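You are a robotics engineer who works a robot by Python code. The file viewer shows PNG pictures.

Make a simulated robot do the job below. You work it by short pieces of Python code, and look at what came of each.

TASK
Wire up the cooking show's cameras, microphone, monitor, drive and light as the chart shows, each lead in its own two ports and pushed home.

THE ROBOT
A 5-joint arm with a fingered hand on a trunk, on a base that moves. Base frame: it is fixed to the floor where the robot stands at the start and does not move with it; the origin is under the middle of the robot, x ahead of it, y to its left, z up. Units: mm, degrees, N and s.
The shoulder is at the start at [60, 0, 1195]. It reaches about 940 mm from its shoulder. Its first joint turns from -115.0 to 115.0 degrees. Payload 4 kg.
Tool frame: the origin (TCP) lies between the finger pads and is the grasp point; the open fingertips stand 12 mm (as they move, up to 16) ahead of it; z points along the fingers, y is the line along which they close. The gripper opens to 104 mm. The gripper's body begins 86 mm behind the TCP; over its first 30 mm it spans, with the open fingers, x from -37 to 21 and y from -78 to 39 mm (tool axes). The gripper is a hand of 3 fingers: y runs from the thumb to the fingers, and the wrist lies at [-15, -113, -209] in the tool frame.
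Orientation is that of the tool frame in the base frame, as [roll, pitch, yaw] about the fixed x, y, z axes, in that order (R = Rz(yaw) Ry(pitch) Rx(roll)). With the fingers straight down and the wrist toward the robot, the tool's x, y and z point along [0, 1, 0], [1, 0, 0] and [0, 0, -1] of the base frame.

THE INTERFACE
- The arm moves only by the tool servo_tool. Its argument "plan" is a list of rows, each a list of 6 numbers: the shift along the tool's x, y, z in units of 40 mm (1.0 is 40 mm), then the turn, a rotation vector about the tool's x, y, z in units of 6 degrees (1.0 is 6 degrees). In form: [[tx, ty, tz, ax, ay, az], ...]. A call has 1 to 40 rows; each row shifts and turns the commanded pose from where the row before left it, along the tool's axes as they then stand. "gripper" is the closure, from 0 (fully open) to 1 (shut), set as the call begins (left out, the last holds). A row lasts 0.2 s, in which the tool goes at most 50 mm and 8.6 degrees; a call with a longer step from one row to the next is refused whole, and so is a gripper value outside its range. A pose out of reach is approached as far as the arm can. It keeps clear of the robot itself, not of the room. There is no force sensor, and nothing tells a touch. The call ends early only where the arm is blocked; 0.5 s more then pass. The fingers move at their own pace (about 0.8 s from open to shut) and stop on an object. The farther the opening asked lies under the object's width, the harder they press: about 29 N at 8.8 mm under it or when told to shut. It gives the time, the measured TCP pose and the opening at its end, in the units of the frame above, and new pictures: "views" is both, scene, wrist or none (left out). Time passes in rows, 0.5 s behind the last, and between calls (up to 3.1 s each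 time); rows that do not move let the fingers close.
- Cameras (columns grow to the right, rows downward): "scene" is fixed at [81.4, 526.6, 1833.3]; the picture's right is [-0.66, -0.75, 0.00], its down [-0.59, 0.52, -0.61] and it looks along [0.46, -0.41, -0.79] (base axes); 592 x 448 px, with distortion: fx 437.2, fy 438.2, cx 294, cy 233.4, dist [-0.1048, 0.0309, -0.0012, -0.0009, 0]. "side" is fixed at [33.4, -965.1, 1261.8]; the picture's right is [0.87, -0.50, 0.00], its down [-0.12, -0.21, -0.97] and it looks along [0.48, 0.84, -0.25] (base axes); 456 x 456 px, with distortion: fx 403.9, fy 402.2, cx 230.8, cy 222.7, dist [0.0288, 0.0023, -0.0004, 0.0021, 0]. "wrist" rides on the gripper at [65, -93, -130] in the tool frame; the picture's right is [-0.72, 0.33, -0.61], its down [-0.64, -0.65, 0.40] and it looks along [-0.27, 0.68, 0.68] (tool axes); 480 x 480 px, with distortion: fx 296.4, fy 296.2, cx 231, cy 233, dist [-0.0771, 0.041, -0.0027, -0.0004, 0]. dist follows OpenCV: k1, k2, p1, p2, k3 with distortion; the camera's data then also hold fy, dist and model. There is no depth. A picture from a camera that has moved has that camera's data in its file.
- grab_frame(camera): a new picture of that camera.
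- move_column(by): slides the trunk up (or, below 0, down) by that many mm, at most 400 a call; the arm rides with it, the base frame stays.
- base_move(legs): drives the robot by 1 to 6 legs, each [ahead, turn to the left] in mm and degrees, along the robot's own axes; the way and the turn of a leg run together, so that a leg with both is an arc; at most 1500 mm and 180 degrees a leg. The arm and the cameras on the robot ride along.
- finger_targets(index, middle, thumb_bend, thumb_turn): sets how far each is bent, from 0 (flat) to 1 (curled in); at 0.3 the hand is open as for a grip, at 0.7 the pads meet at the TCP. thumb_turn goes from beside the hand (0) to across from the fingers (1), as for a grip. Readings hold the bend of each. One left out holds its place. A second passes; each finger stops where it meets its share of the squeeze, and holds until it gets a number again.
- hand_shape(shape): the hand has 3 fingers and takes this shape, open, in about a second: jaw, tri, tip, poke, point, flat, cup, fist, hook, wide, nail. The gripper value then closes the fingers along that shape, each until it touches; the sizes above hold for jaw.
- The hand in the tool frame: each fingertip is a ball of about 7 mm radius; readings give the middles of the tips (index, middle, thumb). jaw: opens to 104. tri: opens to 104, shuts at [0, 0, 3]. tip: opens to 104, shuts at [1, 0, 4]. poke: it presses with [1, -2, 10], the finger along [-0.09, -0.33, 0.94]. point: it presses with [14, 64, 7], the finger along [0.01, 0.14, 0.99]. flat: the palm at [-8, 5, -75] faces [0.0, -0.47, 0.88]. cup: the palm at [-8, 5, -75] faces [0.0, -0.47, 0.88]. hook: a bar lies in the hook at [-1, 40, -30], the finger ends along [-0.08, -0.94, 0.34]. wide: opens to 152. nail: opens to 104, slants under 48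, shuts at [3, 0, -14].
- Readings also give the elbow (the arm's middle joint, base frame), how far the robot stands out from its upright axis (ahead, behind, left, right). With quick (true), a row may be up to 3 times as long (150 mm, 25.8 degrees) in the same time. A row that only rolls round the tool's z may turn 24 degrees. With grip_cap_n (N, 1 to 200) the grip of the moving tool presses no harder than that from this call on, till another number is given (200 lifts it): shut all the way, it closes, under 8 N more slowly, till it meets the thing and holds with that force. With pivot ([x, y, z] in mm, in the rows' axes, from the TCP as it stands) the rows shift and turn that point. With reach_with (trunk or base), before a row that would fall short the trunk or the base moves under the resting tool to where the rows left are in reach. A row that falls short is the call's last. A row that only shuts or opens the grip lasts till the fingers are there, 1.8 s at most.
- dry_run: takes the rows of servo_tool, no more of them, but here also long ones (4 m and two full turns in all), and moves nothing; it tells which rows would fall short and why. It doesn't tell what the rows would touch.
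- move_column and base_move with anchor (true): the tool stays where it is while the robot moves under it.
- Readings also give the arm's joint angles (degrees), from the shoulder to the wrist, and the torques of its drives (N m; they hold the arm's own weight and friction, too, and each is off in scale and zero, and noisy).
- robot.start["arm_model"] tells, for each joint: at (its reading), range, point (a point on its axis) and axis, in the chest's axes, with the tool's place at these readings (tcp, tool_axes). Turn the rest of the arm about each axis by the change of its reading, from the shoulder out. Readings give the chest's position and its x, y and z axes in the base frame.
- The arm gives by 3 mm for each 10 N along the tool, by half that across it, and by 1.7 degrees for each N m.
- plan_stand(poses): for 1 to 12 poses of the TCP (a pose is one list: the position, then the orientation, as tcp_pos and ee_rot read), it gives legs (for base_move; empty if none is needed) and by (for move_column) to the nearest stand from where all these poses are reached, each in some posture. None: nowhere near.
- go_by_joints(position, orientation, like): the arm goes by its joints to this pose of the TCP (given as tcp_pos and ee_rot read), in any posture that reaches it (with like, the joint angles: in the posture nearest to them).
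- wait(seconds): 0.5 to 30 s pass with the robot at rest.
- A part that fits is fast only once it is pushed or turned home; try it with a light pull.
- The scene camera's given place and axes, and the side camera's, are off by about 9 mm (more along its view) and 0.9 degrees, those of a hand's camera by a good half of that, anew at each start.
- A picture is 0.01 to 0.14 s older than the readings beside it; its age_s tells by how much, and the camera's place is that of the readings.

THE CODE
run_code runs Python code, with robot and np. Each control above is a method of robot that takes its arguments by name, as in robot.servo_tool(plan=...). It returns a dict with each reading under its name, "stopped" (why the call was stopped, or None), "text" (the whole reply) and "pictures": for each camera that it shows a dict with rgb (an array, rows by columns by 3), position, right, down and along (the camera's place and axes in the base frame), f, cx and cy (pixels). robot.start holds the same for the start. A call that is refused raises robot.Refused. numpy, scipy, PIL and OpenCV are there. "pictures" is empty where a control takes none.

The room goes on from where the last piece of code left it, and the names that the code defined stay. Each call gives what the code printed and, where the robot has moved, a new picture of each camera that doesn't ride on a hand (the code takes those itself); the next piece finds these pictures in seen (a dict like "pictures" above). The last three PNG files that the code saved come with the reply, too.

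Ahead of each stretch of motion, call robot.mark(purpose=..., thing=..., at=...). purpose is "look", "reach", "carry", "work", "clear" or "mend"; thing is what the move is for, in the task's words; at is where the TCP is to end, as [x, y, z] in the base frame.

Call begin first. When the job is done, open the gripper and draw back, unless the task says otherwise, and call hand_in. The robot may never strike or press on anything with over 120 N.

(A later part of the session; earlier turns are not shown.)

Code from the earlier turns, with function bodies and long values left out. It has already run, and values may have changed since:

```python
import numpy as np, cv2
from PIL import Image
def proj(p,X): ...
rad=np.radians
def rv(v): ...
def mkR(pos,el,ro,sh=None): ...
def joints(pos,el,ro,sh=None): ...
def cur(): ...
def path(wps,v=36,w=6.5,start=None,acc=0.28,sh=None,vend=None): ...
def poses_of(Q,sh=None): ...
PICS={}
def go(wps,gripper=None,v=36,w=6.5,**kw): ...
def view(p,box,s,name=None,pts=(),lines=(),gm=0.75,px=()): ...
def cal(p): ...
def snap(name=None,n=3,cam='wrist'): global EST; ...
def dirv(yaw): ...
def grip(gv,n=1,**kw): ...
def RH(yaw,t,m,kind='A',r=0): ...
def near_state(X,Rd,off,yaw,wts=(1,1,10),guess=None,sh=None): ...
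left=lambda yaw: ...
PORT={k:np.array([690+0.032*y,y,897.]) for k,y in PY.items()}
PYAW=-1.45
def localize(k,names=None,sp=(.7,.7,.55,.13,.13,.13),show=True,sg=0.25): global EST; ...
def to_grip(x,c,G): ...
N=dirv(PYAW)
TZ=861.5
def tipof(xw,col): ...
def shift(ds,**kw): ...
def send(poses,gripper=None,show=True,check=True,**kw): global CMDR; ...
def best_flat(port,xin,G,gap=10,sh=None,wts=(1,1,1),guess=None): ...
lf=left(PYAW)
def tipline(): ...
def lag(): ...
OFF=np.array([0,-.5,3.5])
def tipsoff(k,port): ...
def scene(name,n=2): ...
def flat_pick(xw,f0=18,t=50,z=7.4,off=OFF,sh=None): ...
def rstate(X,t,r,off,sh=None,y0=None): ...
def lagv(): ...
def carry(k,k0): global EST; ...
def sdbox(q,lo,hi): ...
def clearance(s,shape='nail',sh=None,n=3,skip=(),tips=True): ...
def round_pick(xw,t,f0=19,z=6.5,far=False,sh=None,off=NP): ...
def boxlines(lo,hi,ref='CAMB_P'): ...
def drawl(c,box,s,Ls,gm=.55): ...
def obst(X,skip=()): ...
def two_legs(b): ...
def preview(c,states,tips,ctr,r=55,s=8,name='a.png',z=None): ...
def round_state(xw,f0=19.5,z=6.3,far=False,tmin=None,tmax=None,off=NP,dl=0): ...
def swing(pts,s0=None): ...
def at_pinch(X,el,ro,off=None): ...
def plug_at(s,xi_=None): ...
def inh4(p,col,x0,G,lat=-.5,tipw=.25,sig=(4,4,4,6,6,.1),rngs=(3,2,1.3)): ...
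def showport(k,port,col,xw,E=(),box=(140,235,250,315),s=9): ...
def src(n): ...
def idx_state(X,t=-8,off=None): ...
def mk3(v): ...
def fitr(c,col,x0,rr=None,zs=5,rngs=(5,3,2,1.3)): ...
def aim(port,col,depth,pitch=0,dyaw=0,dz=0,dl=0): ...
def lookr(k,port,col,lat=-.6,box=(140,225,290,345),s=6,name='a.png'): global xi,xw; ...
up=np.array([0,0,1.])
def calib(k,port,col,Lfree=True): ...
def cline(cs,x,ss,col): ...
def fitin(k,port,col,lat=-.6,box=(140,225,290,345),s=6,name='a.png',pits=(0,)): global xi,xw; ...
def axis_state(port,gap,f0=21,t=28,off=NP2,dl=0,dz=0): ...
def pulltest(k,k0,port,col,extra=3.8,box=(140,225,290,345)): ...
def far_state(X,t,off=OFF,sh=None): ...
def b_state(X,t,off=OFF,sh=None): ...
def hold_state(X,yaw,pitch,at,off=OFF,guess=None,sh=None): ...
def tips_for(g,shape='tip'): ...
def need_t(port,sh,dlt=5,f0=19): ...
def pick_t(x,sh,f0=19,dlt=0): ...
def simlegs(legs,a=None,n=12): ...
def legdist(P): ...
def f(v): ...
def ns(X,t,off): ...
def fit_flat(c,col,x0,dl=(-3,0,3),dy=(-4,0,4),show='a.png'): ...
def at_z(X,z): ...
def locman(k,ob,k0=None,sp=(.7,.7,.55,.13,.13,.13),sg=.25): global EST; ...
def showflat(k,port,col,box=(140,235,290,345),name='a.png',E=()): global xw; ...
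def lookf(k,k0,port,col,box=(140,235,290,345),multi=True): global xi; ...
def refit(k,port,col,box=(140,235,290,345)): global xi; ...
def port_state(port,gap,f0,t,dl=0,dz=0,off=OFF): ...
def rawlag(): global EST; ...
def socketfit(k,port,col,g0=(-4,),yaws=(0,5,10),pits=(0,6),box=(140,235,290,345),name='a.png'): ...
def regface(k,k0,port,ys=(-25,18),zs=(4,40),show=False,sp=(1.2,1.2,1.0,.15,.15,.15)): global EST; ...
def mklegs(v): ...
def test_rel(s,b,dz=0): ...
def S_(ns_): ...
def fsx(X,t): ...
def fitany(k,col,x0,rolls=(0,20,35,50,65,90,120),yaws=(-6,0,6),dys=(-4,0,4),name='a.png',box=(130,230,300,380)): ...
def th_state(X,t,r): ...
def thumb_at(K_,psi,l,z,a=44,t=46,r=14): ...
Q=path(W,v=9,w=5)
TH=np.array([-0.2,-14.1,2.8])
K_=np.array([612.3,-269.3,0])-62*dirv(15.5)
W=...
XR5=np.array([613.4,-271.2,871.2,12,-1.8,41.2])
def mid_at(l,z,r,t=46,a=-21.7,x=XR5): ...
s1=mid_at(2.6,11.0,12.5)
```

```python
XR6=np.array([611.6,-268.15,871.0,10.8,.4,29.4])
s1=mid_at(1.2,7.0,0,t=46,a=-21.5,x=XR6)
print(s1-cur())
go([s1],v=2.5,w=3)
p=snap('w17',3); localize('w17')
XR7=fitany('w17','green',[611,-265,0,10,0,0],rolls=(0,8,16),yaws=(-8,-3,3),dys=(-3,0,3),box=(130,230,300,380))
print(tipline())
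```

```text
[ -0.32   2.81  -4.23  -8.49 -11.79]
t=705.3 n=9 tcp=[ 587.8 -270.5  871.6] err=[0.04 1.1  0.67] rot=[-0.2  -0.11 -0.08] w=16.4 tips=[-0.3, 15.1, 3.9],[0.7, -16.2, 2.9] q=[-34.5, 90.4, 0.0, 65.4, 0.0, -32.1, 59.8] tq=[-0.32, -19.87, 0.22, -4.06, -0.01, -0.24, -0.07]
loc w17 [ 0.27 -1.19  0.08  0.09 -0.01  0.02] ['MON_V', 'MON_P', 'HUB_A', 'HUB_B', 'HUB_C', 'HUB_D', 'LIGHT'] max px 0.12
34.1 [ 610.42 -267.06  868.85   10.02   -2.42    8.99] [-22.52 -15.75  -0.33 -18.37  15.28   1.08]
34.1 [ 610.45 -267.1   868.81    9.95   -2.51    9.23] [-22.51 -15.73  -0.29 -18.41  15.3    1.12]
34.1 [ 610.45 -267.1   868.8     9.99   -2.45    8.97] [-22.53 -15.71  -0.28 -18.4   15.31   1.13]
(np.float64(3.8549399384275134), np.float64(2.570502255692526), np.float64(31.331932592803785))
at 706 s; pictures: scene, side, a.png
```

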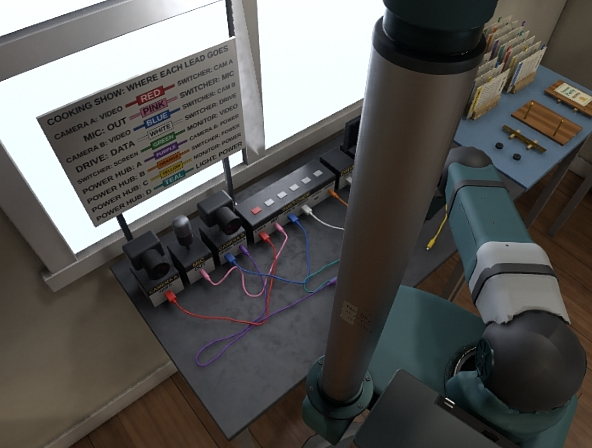

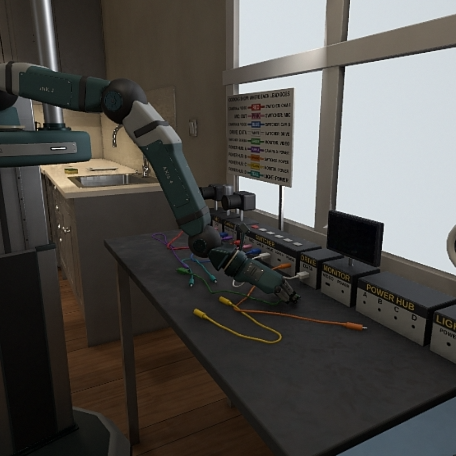

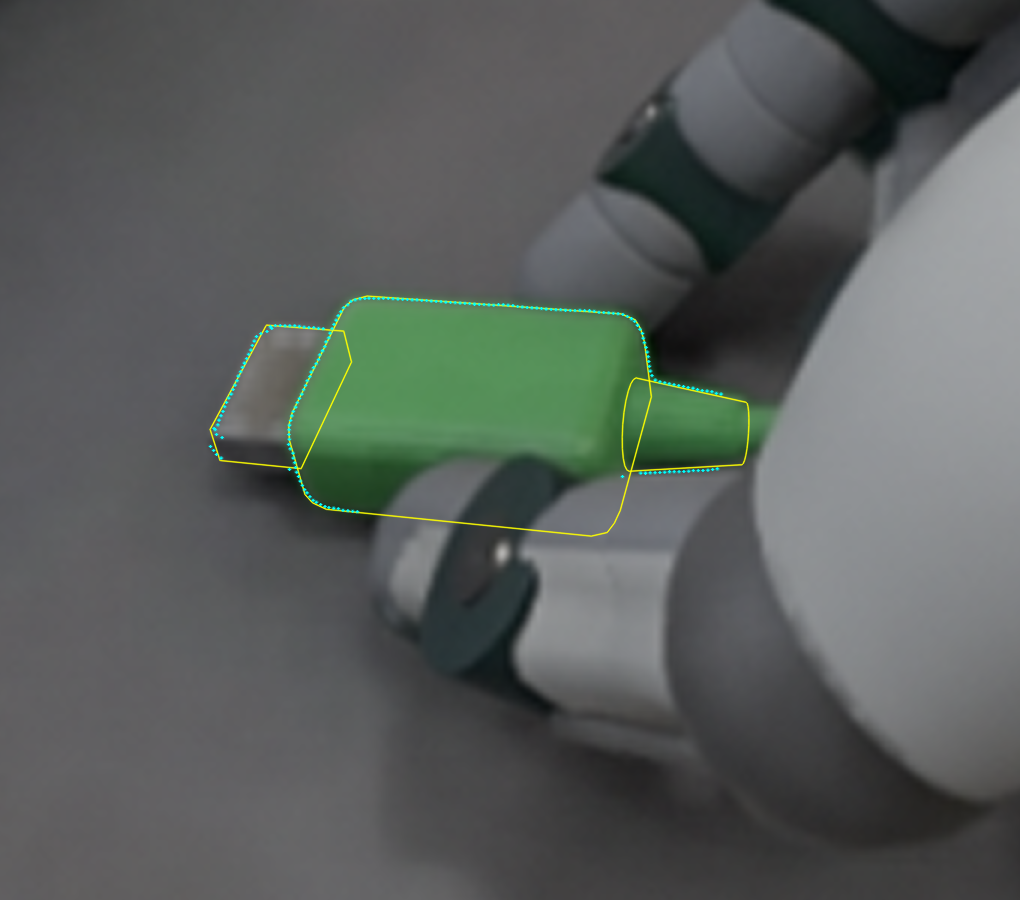

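```python
G=RH(0,46,0).T; c=cal(PICS['w17']); xi=to_grip(XR7,c,G); print(xi)
for dt in (0,8,14):
    Gt=RH(0,46+dt,0).T
    for wts in ((1,1,1),(5,.7,.6)):
        s,e=best_flat('MON_V',xi,Gt,gap=8,wts=wts); print(dt,wts,e,joints(s[:3],s[3],s[4]).round(0),clearance(s,'tip',n=3,tips=False))
```

```text
[22.81  3.51 -2.6   7.66 -2.46  9.01]
0 (1, 1, 1) [ 4.42 -3.78 12.31] [-37.  99.  44. -28.  63. 671.] [(30, 'midPIP', 'table'), (31, 'thIP', 'DRIVE'), (35, 'thMCP', 'DRIVE')]
0 (5, 0.7, 0.6) [ 0.06 -3.2  13.95] [-37. 100.  43. -31.  59. 672.] [(30, 'thIP', 'table'), (33, 'midPIP', 'table'), (35, 'thMCP', 'DRIVE')]
8 (1, 1, 1) [ 2.75 -2.35 10.28] [-37. 103.  42. -35.  66. 674.] [(29, 'midPIP', 'table'), (29, 'thIP', 'DRIVE'), (33, 'thMCP', 'DRIVE')]
8 (5, 0.7, 0.6) [ 0.04 -1.9  11.07] [-37. 103.  41. -37.  64. 676.] [(29, 'thIP', 'table'), (31, 'midPIP', 'table'), (33, 'thMCP', 'DRIVE')]
14 (1, 1, 1) [ 1.78 -1.52  8.8 ] [-37. 106.  39. -39.  69. 680.] [(27, 'midPIP', 'table'), (28, 'thIP', 'DRIVE'), (32, 'thMCP', 'DRIVE')]
14 (5, 0.7, 0.6) [ 0.02 -1.19  9.2 ] [-37. 107.  38. -40.  67. 681.] [(28, 'thIP', 'table'), (29, 'midPIP', 'table'), (32, 'thMCP', 'DRIVE')]
at 706 s; pictures: none, as the robot has not moved
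```

```python
s0=cur(); X0=s0[:3]+mkR(s0[:3],s0[3],s0[4])@OFF; print(X0)
X1=np.array([608,-294,TZ+7.5])
W=[rstate(X0+(X1-X0)*a,46+16*a,-1.5*a,OFF)[0] for a in (.33,.66,1)]
print(clearance(W[-1],'tip',n=2,tips=False))
robot.mark(purpose='carry',thing='green lead',at=[float(v) for v in W[-1][:3]])
go(W,v=6,w=3)
p=snap('w18',3); localize('w18')
XR8=fitany('w18','green',[628,-293,0,2,0,0],rolls=(0,8,16),yaws=(-6,0,4),dys=(-3,0,3),box=(130,230,300,380))
print(tipline())
```

```text
[ 590.27 -270.9   869.01]
[(3, 'midPIP', 'table'), (9, 'thIP', 'table')]
t=708.1 n=10 tcp=[ 604.3 -294.4  869.1] err=[-0.59 -0.13 -1.56] rot=[-0.19  0.06  0.11] w=15.4 tips=[0.1, 16.4, 3.9],[0.7, -16.2, 2.9] q=[-34.2, 101.1, 0.0, 52.1, 0.0, -42.2, 70.8] tq=[0.21, -21.85, 0.13, -5.35, -0.01, -0.9, 0.0]
loc w18 [ 0.34 -0.36  0.77 -0.03 -0.05 -0.03] ['MON_V', 'MON_P', 'HUB_A', 'HUB_B', 'HUB_C', 'HUB_D', 'LIGHT'] max px 0.06
37.0 [ 629.44 -293.5   868.65    3.9     0.32    6.67] [-22.65 -16.66   0.28 -19.13  15.77   0.31]
37.0 [ 629.45 -293.5   868.65    3.92    0.35    6.64] [-22.66 -16.65   0.28 -19.13  15.78   0.31]
37.0 [ 629.51 -293.54  868.59    4.17    0.45    6.82] [-22.8  -16.51   0.34 -19.12  15.91   0.37]
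(np.float64(-0.854856867663773), np.float64(0.05339327448201456), np.float64(32.62085222675827))
at 709 s; pictures: scene, side, a.png
```

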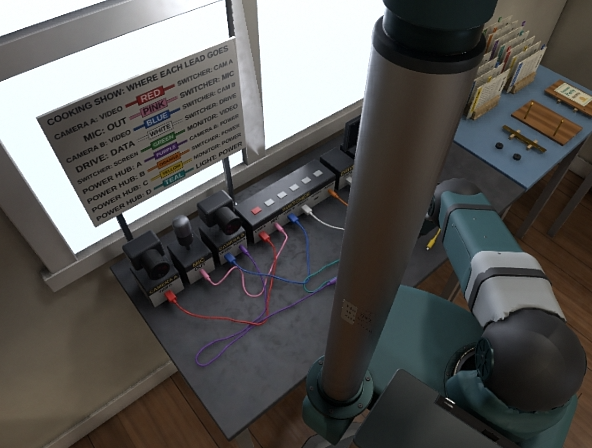

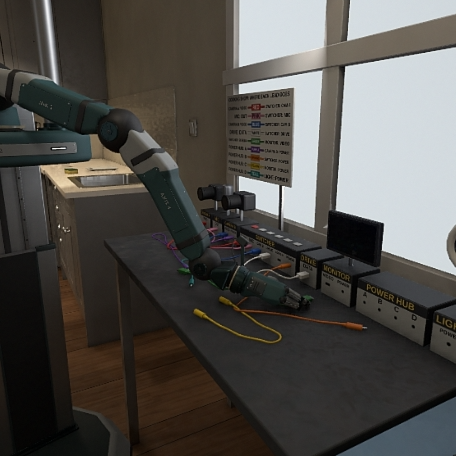

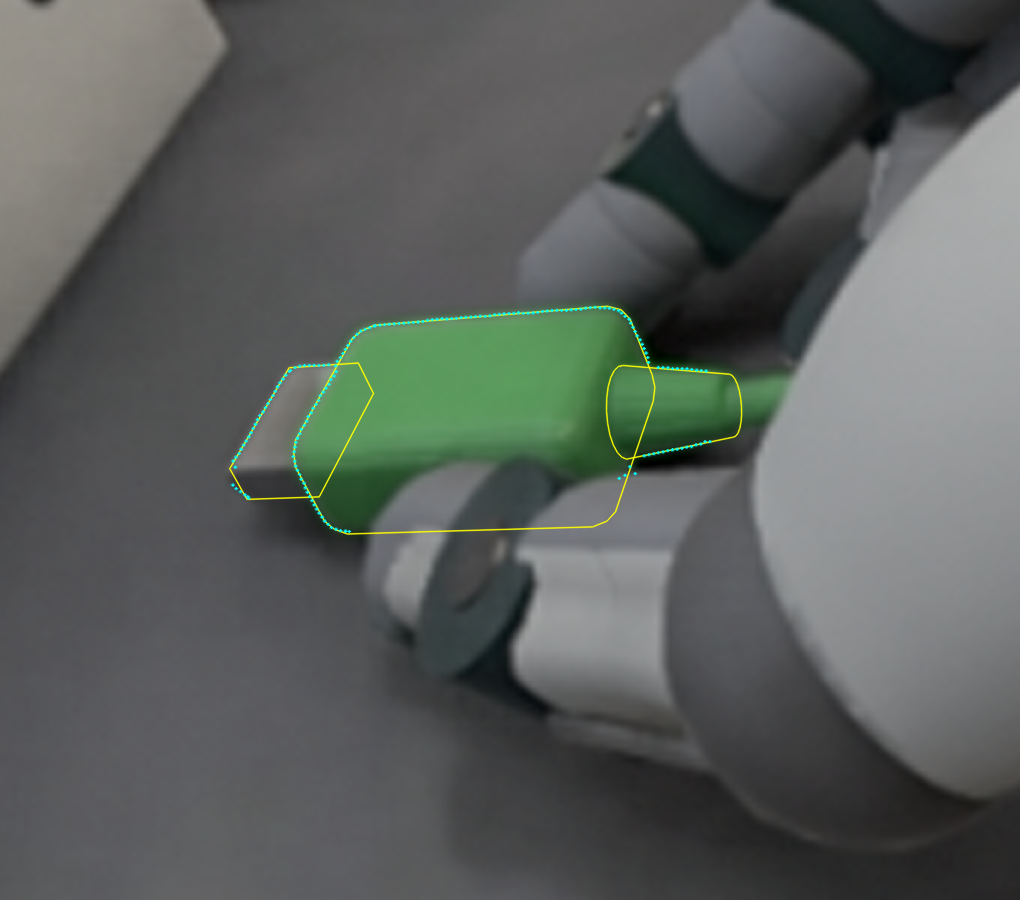

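```python
G=RH(0,62,0).T; c=cal(PICS['w18']); xi=to_grip(XR8,c,G); print(xi)
s,e=best_flat('MON_V',xi,G,gap=14,wts=(4,.8,.6)); print(e,joints(s[:3],s[3],s[4]).round(0),clearance(s,'tip',n=3,tips=False))
s0=cur(); mid=s0+(s-s0)*np.array([.4,.5,.65,.5,.5])
robot.mark(purpose='carry',thing='green lead',at=[float(v) for v in s[:3]])
go([mid,s],gripper=1.0,v=12,w=4,grip_cap_n=6)
im=lookf('w19','w18','MON_V','green',box=(130,235,290,355))
```

```text
[23.86  2.99 -1.44  7.25  0.54  8.36]
[ 0.04 -0.95  8.83] [-36. 104.  42. -41.  67. 674.] [(29, 'midPIP', 'table'), (29, 'thIP', 'table'), (36, 'thMCP', 'table')]
t=710.8 n=8 tcp=[ 646.2 -294.7  893.2] err=[-0.6   1.1  -0.88] rot=[-0.21 -0.04  0.09] w=15.2 tips=[0.9, 15.4, 3.9],[1.0, -14.6, 3.9] q=[-36.3, 104.7, 0.0, 41.8, 0.0, -41.3, 66.6] tq=[-0.14, -23.76, 0.19, -5.89, -0.01, -1.03, 0.11]
xi [24.87  1.61 -3.33  5.95 -1.32  7.24] tips [-22.7  -14.4    3.62 -19.54  15.21   0.02] lag [-1.21  0.36  0.24] ['MON_P', 'HUB_A', 'HUB_B', 'HUB_C', 'HUB_D']
ypr [ 7.34 -0.65 -1.11] front [-12.66  -2.08  -2.58] tip [-4.72 -1.06 -2.68]
at 713 s; pictures: scene, side, a.png
```

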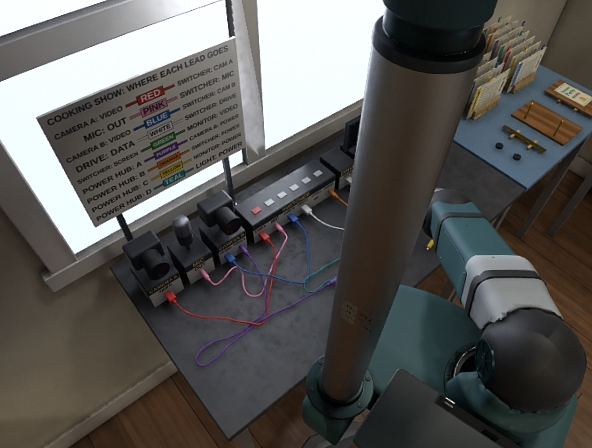

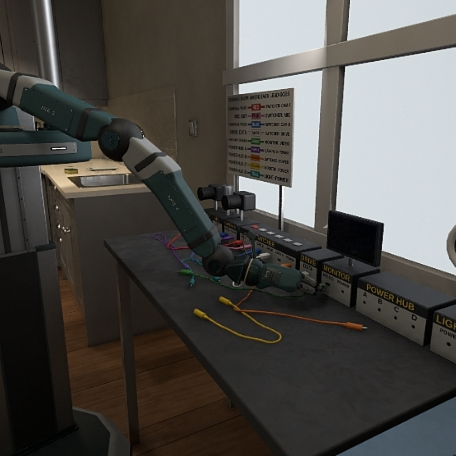

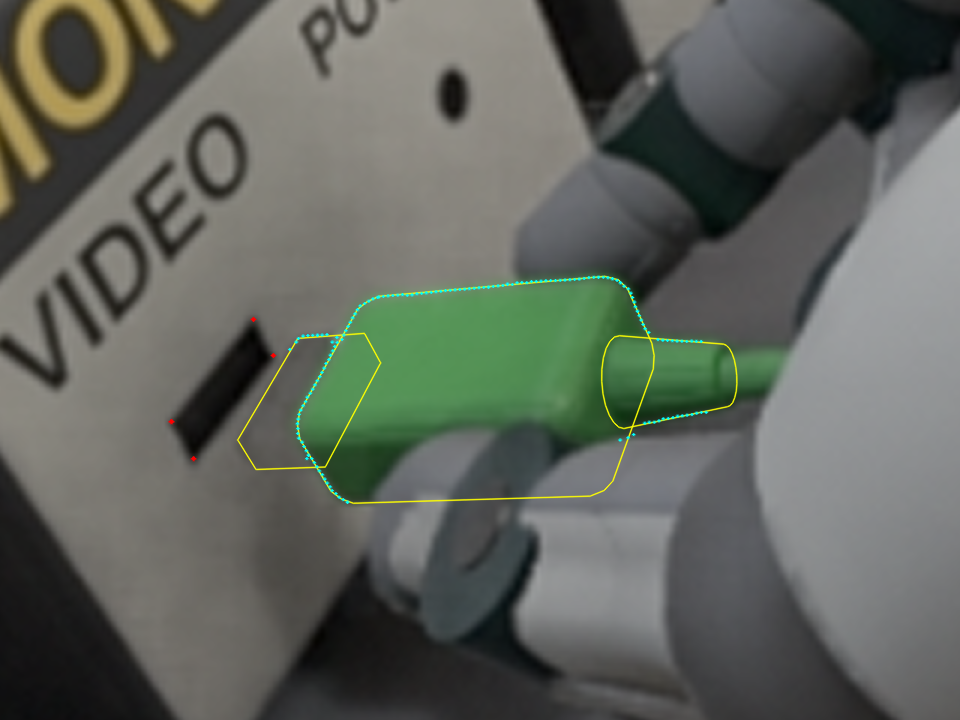

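```python
robot.mark(purpose='work',thing='green lead',at=[float(v) for v in cur()[:3]+N*14])
d=N*3.8+lf*.2+up*1.9
shift([d*.5+up*.4,d])
im=lookf('w20','w19','MON_V','green',box=(130,245,270,345))
view(cal(PICS['w20']),(145,270,215,330),14,name='b.png',gm=.55);
```

```text
t=713.6 n=2 tcp=[ 649.9 -295.2  894.5] err=[-0.87 -0.22 -0.65] rot=[ 0.07  0.08 -0.01] w=15.2 tips=[0.9, 15.4, 3.9],[1.0, -14.6, 3.9] q=[-36.5, 104.8, 0.0, 41.1, 0.0, -40.5, 66.9] tq=[-0.14, -23.16, 0.18, -6.36, -0.03, -1.03, 0.05]
xi [24.98  1.22 -3.76  5.29 -1.91  6.58] tips [-22.64 -14.28   3.63 -19.83  15.41   0.39] lag [-1.9   0.42  0.41] ['MON_P', 'HUB_A', 'HUB_B', 'HUB_C', 'HUB_D']
ypr [ 6.76 -1.18 -1.7 ] front [-8.17 -2.37 -1.5 ] tip [-0.23 -1.42 -1.66]
at 717 s; pictures: scene, side, a.png, b.png
```

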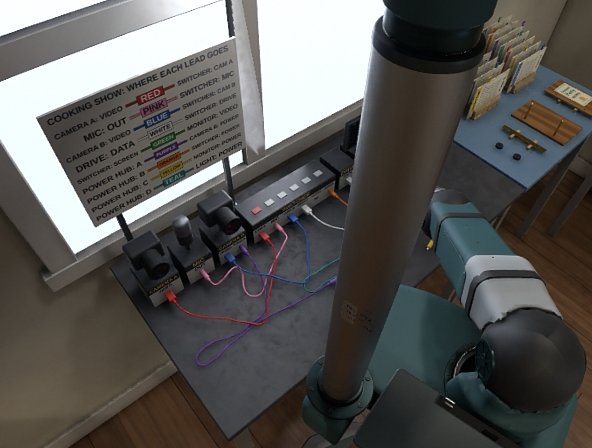

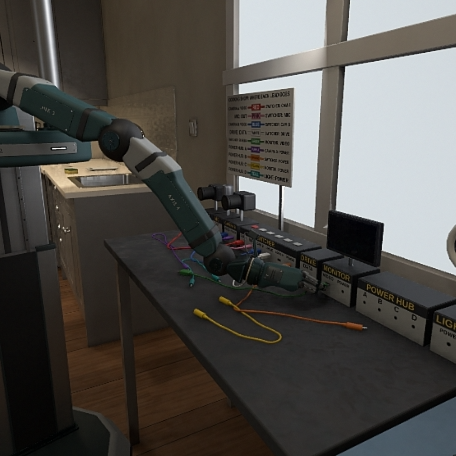

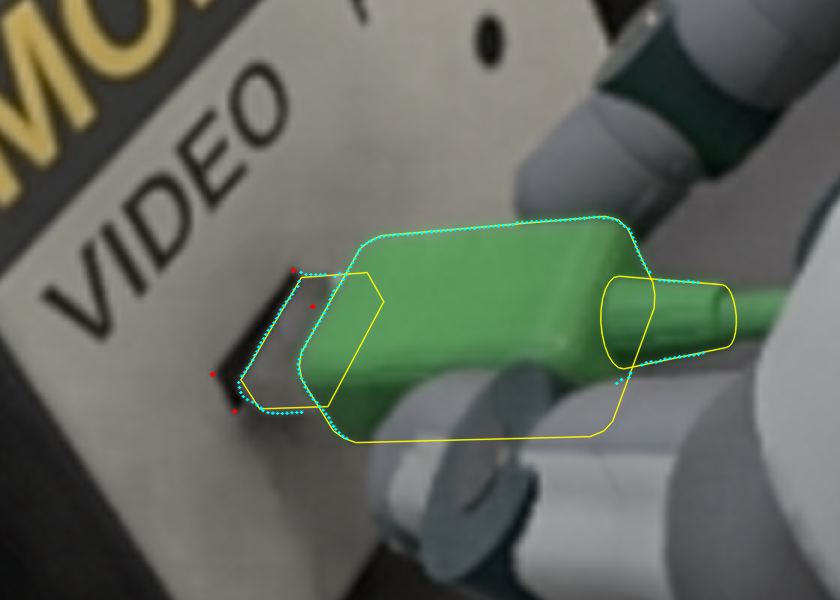

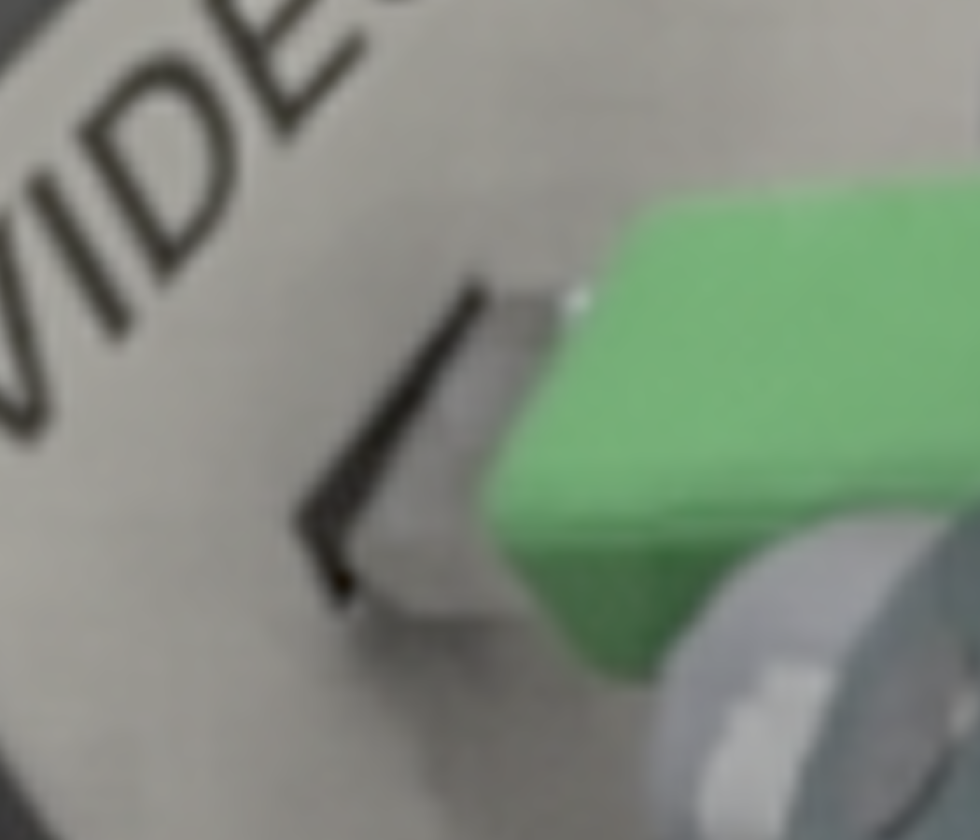

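```python
d=N*4.4+lf*.6+up*.4
shift([d*.4+(lf*.3+up*.25),d*.75,d])
im=lookf('w21','w20','MON_V','green',box=(130,245,270,345))
view(cal(PICS['w21']),(145,270,215,330),14,name='b.png',gm=.55);
```

```text
t=718.0 n=3 tcp=[ 654.7 -294.6  895.8] err=[-1.04  0.02  0.67] rot=[ 0.06 -0.15  0.02] w=14.8 tips=[0.0, 14.9, 3.5],[0.6, -15.2, 3.4] q=[-36.7, 105.3, 0.0, 39.8, 0.0, -39.6, 66.9] tq=[-1.65, -24.7, 0.22, -7.23, 0.01, -1.22, 0.08]
xi [23.64  1.15 -4.21  5.26 -2.1   5.29] tips [-22.01 -13.88   3.05 -19.08  16.01   0.97] lag [-0.73  0.64 -0.73] ['MON_P', 'HUB_A', 'HUB_B', 'HUB_C', 'HUB_D']
ypr [ 6.88 -1.27 -2.93] front [-6.2  -2.18 -0.78] tip [ 1.74 -1.22 -0.95]
at 718 s; pictures: scene, side, a.png, b.png
```

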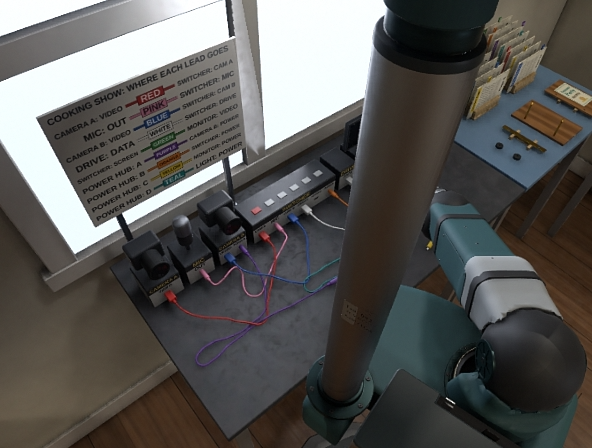

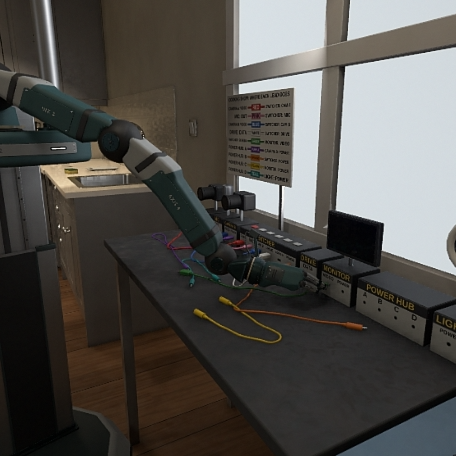

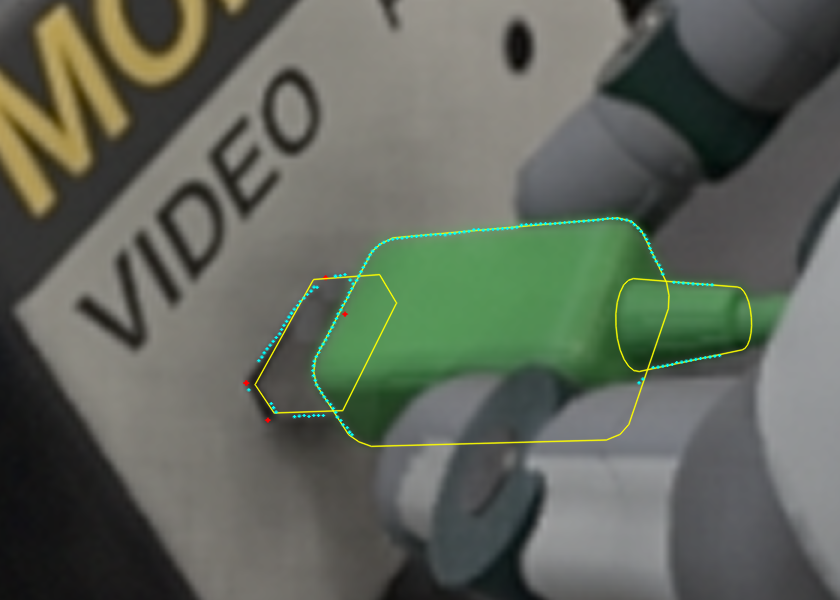

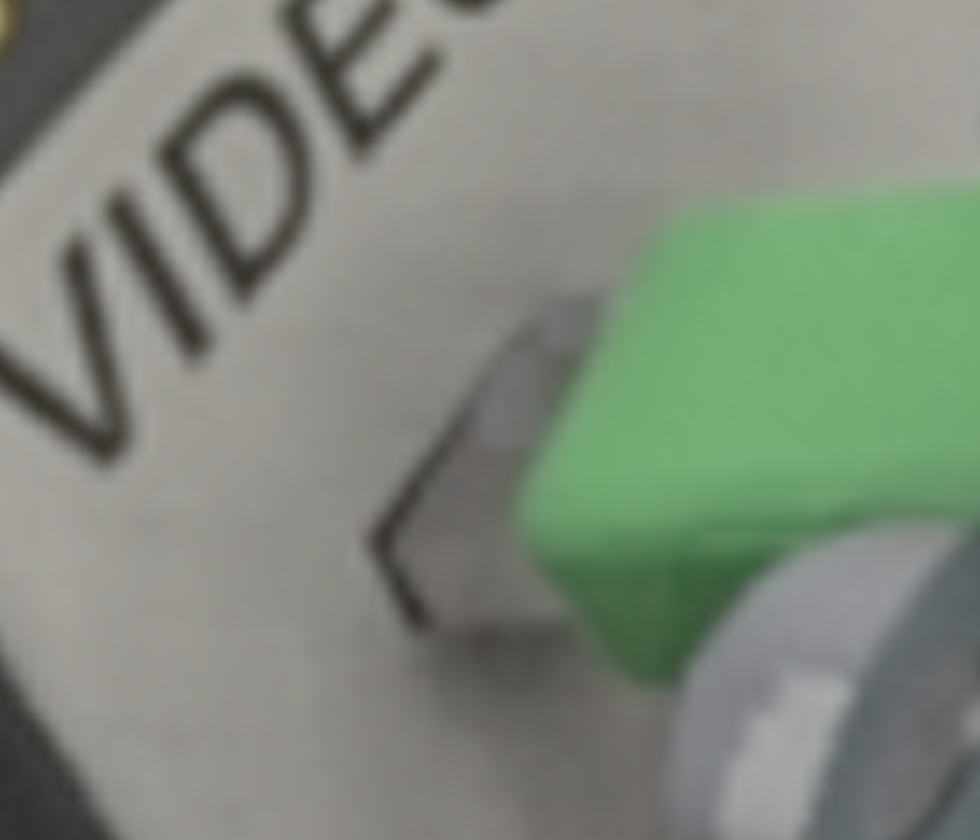

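```python
p=snap('w21b',8); carry('w21b','w21'); c=cal(p)
def slotview(k,port,name='a.png',w=7.3,h=2.45,s=22,R=20):
    c=cal(PICS[k]); u,v=np.ravel(proj(c,PORT[port])); x0,y0=int(u-R),int(v-R)
    im=PICS[k]['f32'][y0:y0+2*R,x0:x0+2*R+8].astype(float); lo,hi=np.percentile(im,[1,90])
    im=np.clip((im-lo)/(hi-lo),0,1)*255; im=cv2.resize(im.astype(np.uint8),None,fx=s,fy=s,interpolation=cv2.INTER_CUBIC).copy()
    for sy,sz in((1,1),(1,-1),(-1,-1),(-1,1)):
        uv=np.ravel(proj(c,PORT[port]+lf*sy*w+up*sz*h)); cv2.circle(im,(int((uv[0]-x0+.5)*s),int((uv[1]-y0+.5)*s)),4,(255,0,0),-1)
    Image.fromarray(im).save(name)
slotview('w21b','MON_V'); slotview('w19','MON_V','b.png'); slotview('w20','MON_V','c.png')
```

```text
at 718 s; pictures: a.png, b.png, c.png
```

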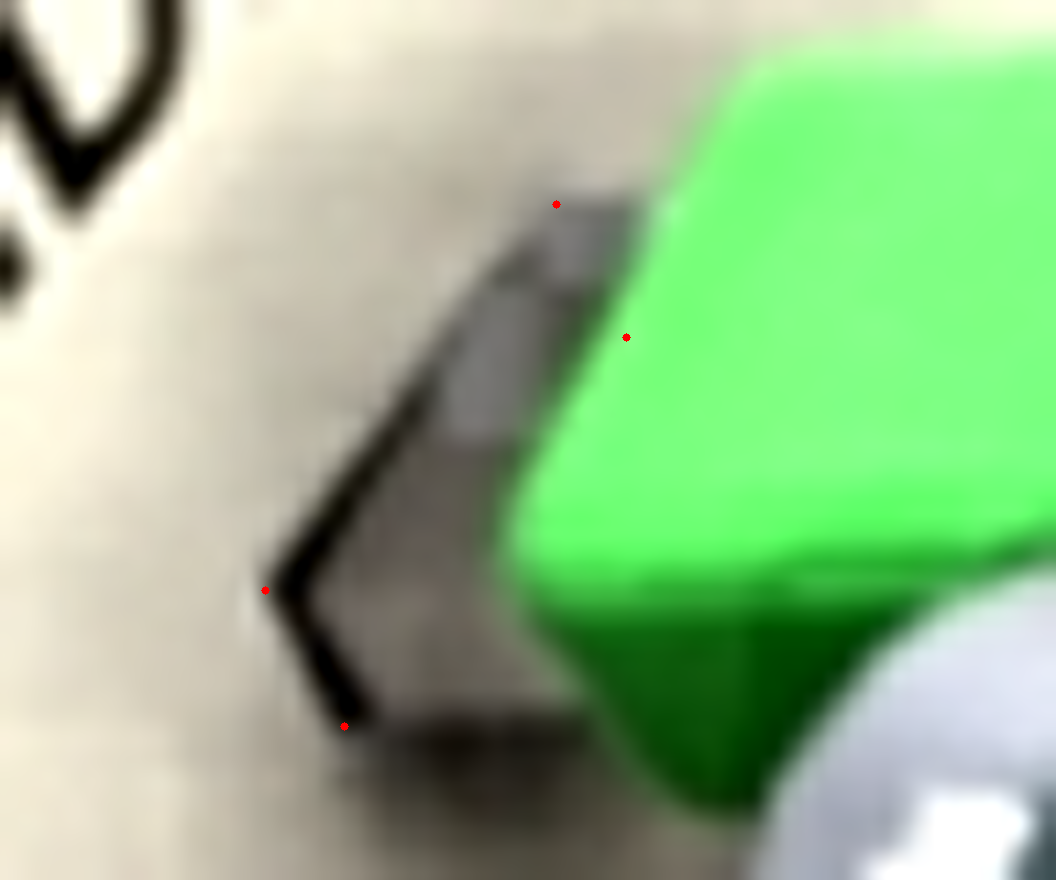

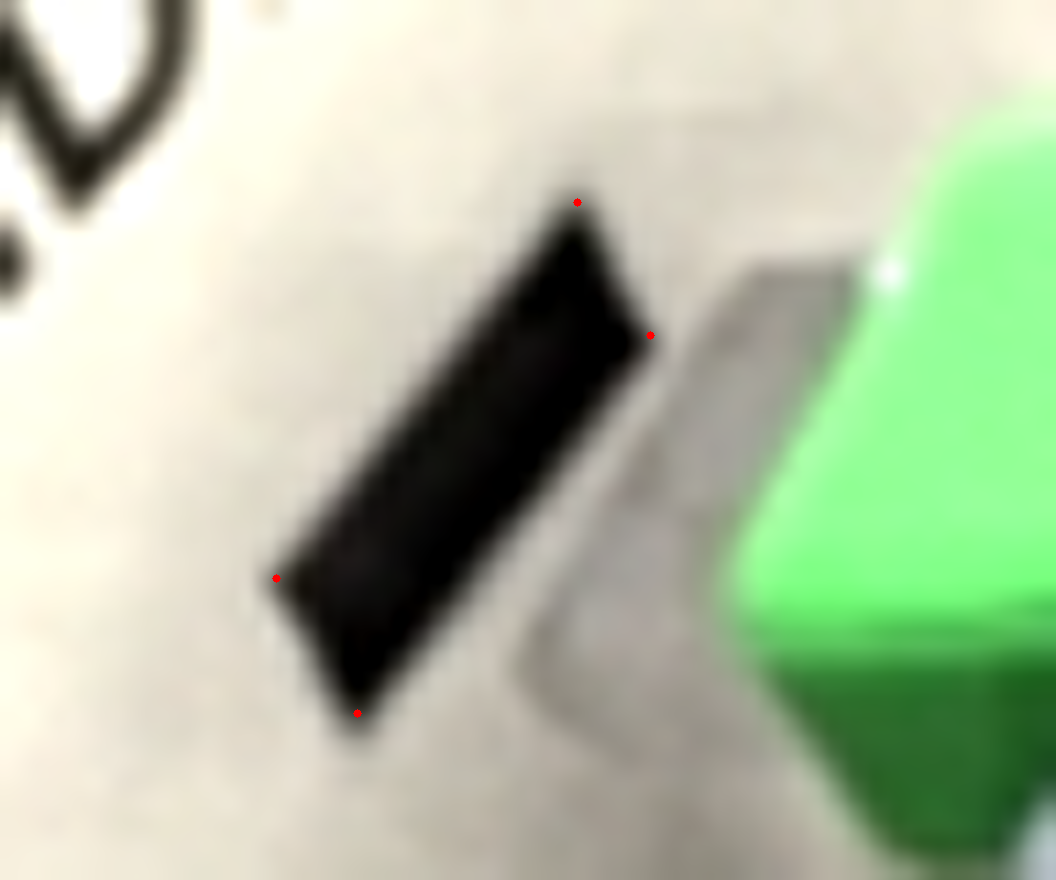

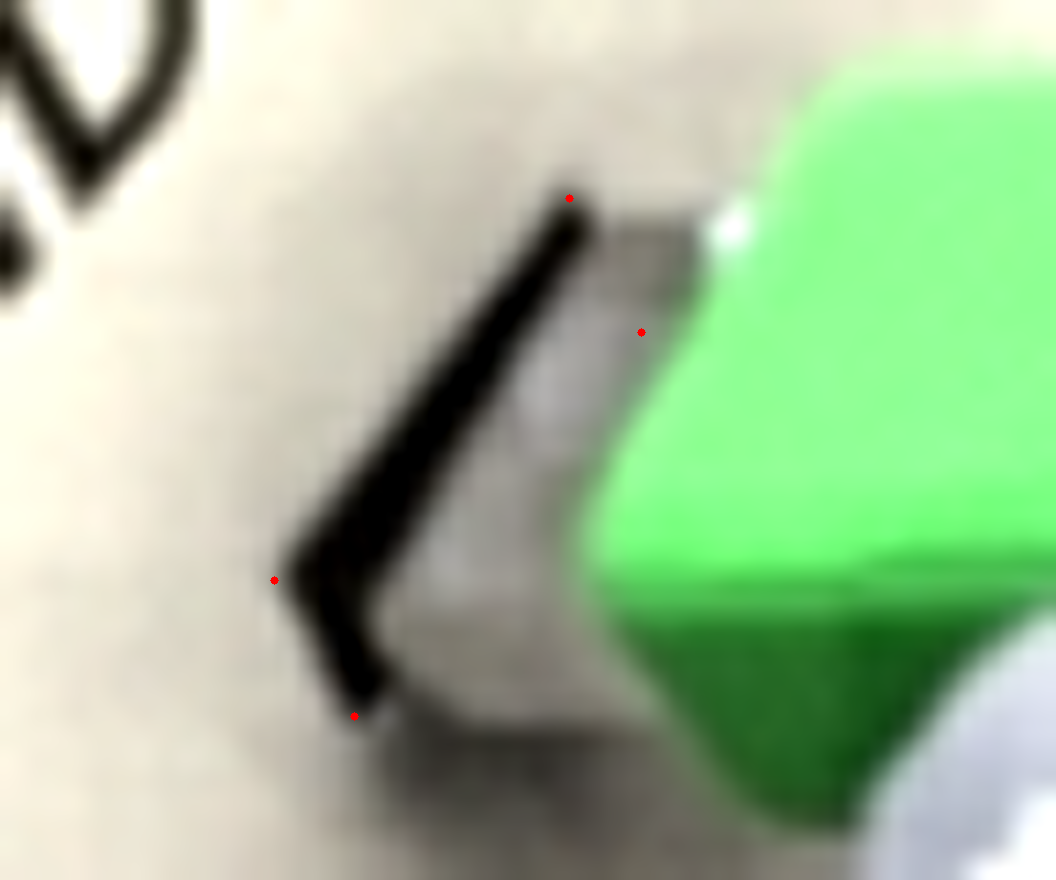

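```python
def nudge(d,roll=0,pitch=0,yaw=0,wts=(3,1,.5),col='green'):
    """state that moves the held plug's pin tip by d and turns it about that tip"""
    s0=cur(); R=mkR(s0[:3],s0[3],s0[4]); off=G@tipof(xi,col)
    Rd=rv(rad(N*roll-lf*pitch+up*yaw))@R
    s,e=near_state(s0[:3]+R@off+d,Rd,off,PYAW,wts=wts,guess=s0); print('left over',e,'dtcp',s[:3]-s0[:3]); return s
s0=cur(); s1=nudge(-up*1.0+N*.4+lf*.3,roll=2.0)
send(poses_of([(s0+s1)/2,s1,s1+np.r_[N*.8,0,0]]))
im=lookf('w22','w21','MON_V','green',box=(130,245,270,345))
slotview('w22','MON_V','b.png')
```

```text
left over [-0.    0.02 -0.4 ] dtcp [ 0.39  0.38 -1.07]
t=719.1 n=3 tcp=[ 654.5 -293.9  895.1] err=[-1.32  0.65  0.3 ] rot=[-0.02 -0.23 -0.09] w=13.6 tips=[0.0, 14.1, 3.5],[0.6, -15.2, 3.4] q=[-36.8, 104.9, 0.0, 40.2, 0.0, -38.5, 68.7] tq=[-2.08, -23.96, 0.28, -7.39, -0.01, -1.14, 0.06]
xi [23.23  1.1  -3.47  4.11 -0.65  4.64] tips [-21.2  -13.54   2.69 -18.91  15.62   0.93] lag [-0.11  0.23 -0.61] ['MON_P', 'HUB_A', 'HUB_B', 'HUB_C', 'HUB_D']
ypr [ 5.51  0.81 -1.56] front [-6.21 -1.45 -0.84] tip [ 1.76 -0.68 -0.73]
at 719 s; pictures: scene, side, a.png, b.png
```

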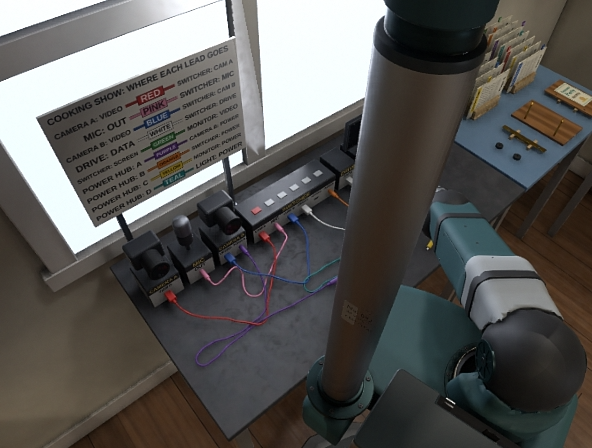

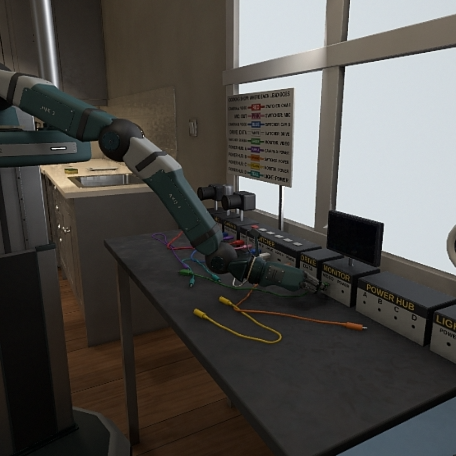

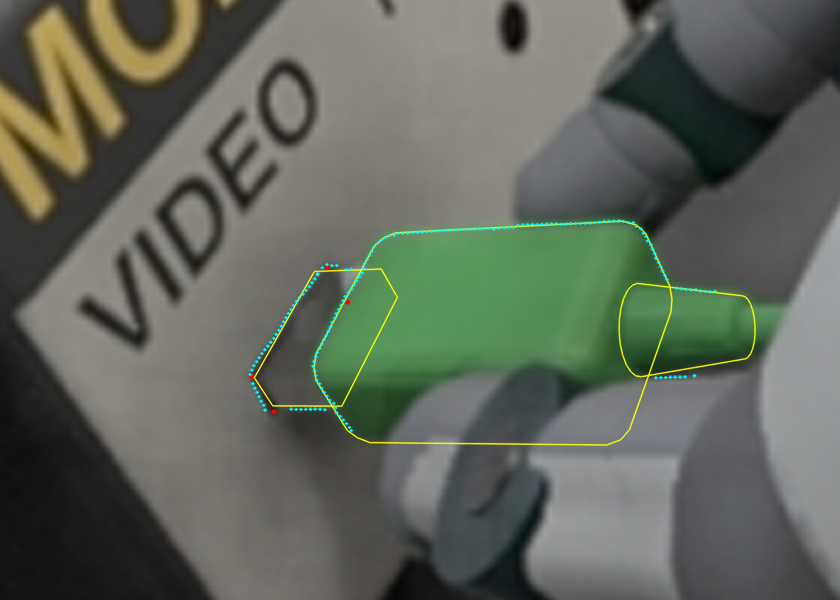

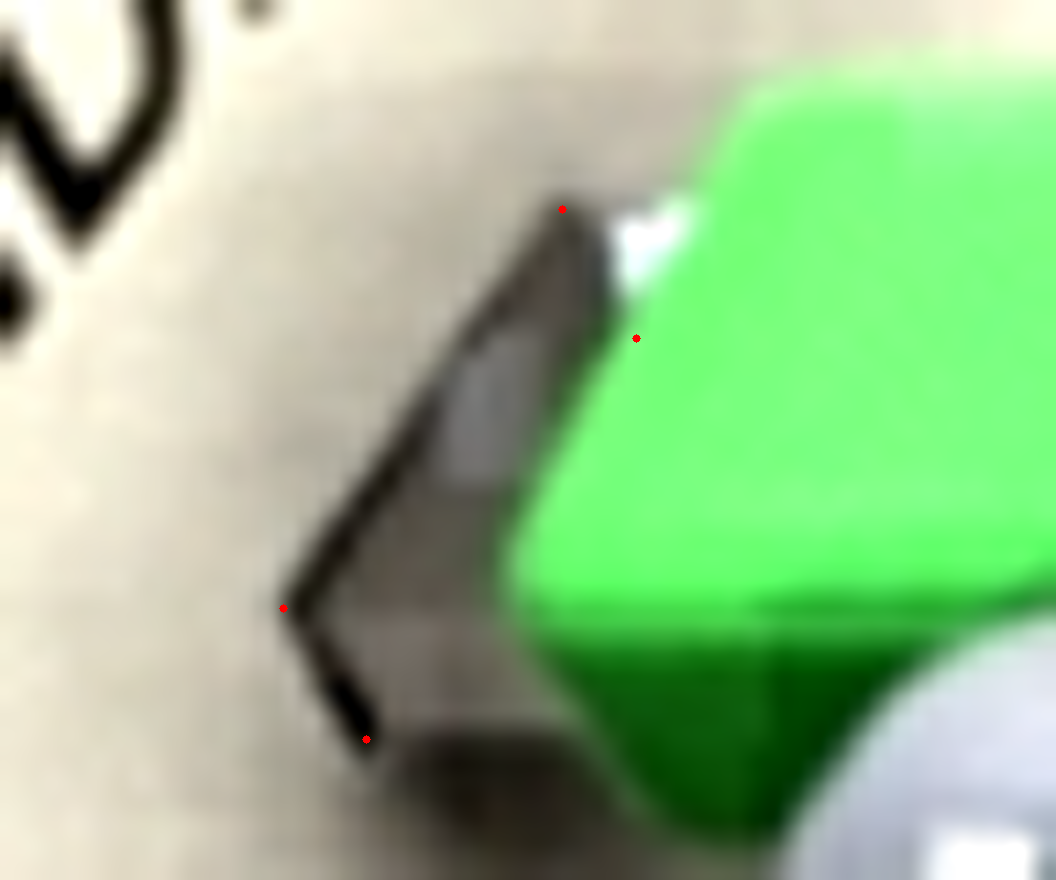

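```python
grip(1.0,1,grip_cap_n=200)
d=N*11+lf*2.2-up*.3
shift([N*1.5+lf*1.2,N*4+lf*1.8,N*7.5+lf*2.1-up*.2,d])
p=snap('w23',3); localize('w23',show=False)
x=socketfit('w23','MON_V','green',g0=(0,-2,-4),yaws=(0,4),pits=(0,),box=(130,245,280,345)); print(tipsoff('w23','MON_V'),lag())
```

```text
t=719.8 tcp=[654.9, -293.6, 894.9] w=12.4 tips=[[0.0, 14.1, 3.5], [-8.9, -2.4, -57.4], [-0.1, -12.9, 2.9]] bend=[0.64, 1.0, 0.65, 1.0] tq=[-1.62, -24.92, 0.19, -7.35, 0.0, -1.36, 0.1]
t=720.9 n=4 tcp=[ 658.5 -291.9  893.9] err=[-7.45 -0.22 -0.7 ] rot=[ 0.38  0.1  -0.48] w=11.9 tips=[0.0, 14.1, 3.5],[-1.6, -11.8, 1.9] q=[-37.2, 105.9, 0.0, 37.7, 0.0, -36.7, 68.8] tq=[-8.56, -28.01, 0.19, -9.43, -0.04, -1.71, 0.07]
w23 gap,lat,z,yaw,pitch,roll [-3.6  -0.34 -0.25  7.97  2.48  0.84] [0.1] tips rel plug [[-19.9, -12.1, 2.9], [-19.3, 13.6, -0.8]]
[[-21.7, -15.6, 1.5], [-24.5, 10.0, -1.8]] [ 6.85  1.16 -0.37]
at 721 s; pictures: scene, side, a.png
```

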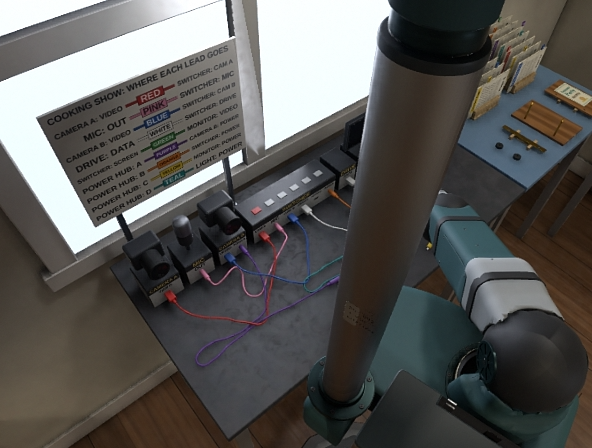

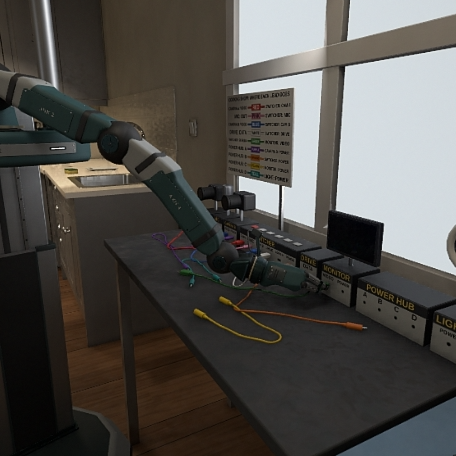

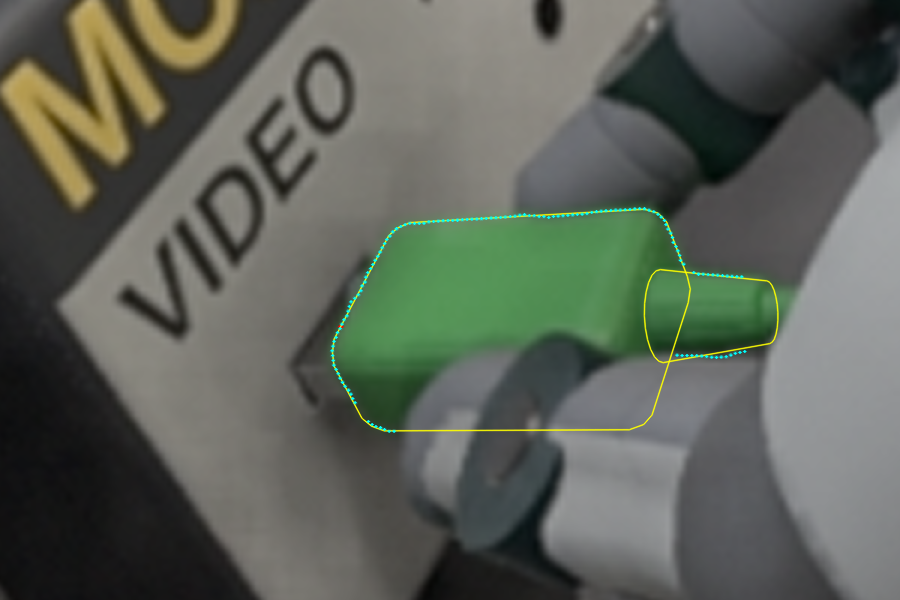

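```python
shift([lf*1.5-N*1.0,lf*3.0-N*.5,lf*3.8+N*1.5+up*.5])
p=snap('w24',3); localize('w24',show=False)
x=socketfit('w24','MON_V','green',g0=(0,-2,-4),yaws=(0,4),pits=(0,),box=(130,245,280,345)); print(tipsoff('w24','MON_V'),lag())
```

```text
t=722.0 n=3 tcp=[ 661.6 -291.4  894.4] err=[ 0.6  -2.13 -0.66] rot=[ 0.14 -0.06 -0.3 ] w=11.8 tips=[0.5, 15.4, 4.0],[-1.6, -11.8, 1.9] q=[-37.3, 105.6, 0.0, 38.1, 0.0, -36.7, 69.0] tq=[-9.28, -26.63, 0.24, -9.34, 0.01, -1.63, 0.06]
w24 gap,lat,z,yaw,pitch,roll [-1.21 -0.68 -0.57  6.35  1.14 -0.39] [0.12] tips rel plug [[-18.9, -13.2, 3.0], [-19.5, 14.0, -0.4]]
[[-18.6, -16.0, 2.2], [-22.1, 10.9, -1.4]] [5.82 4.1  0.13]
at 722 s; pictures: scene, side, a.png
```

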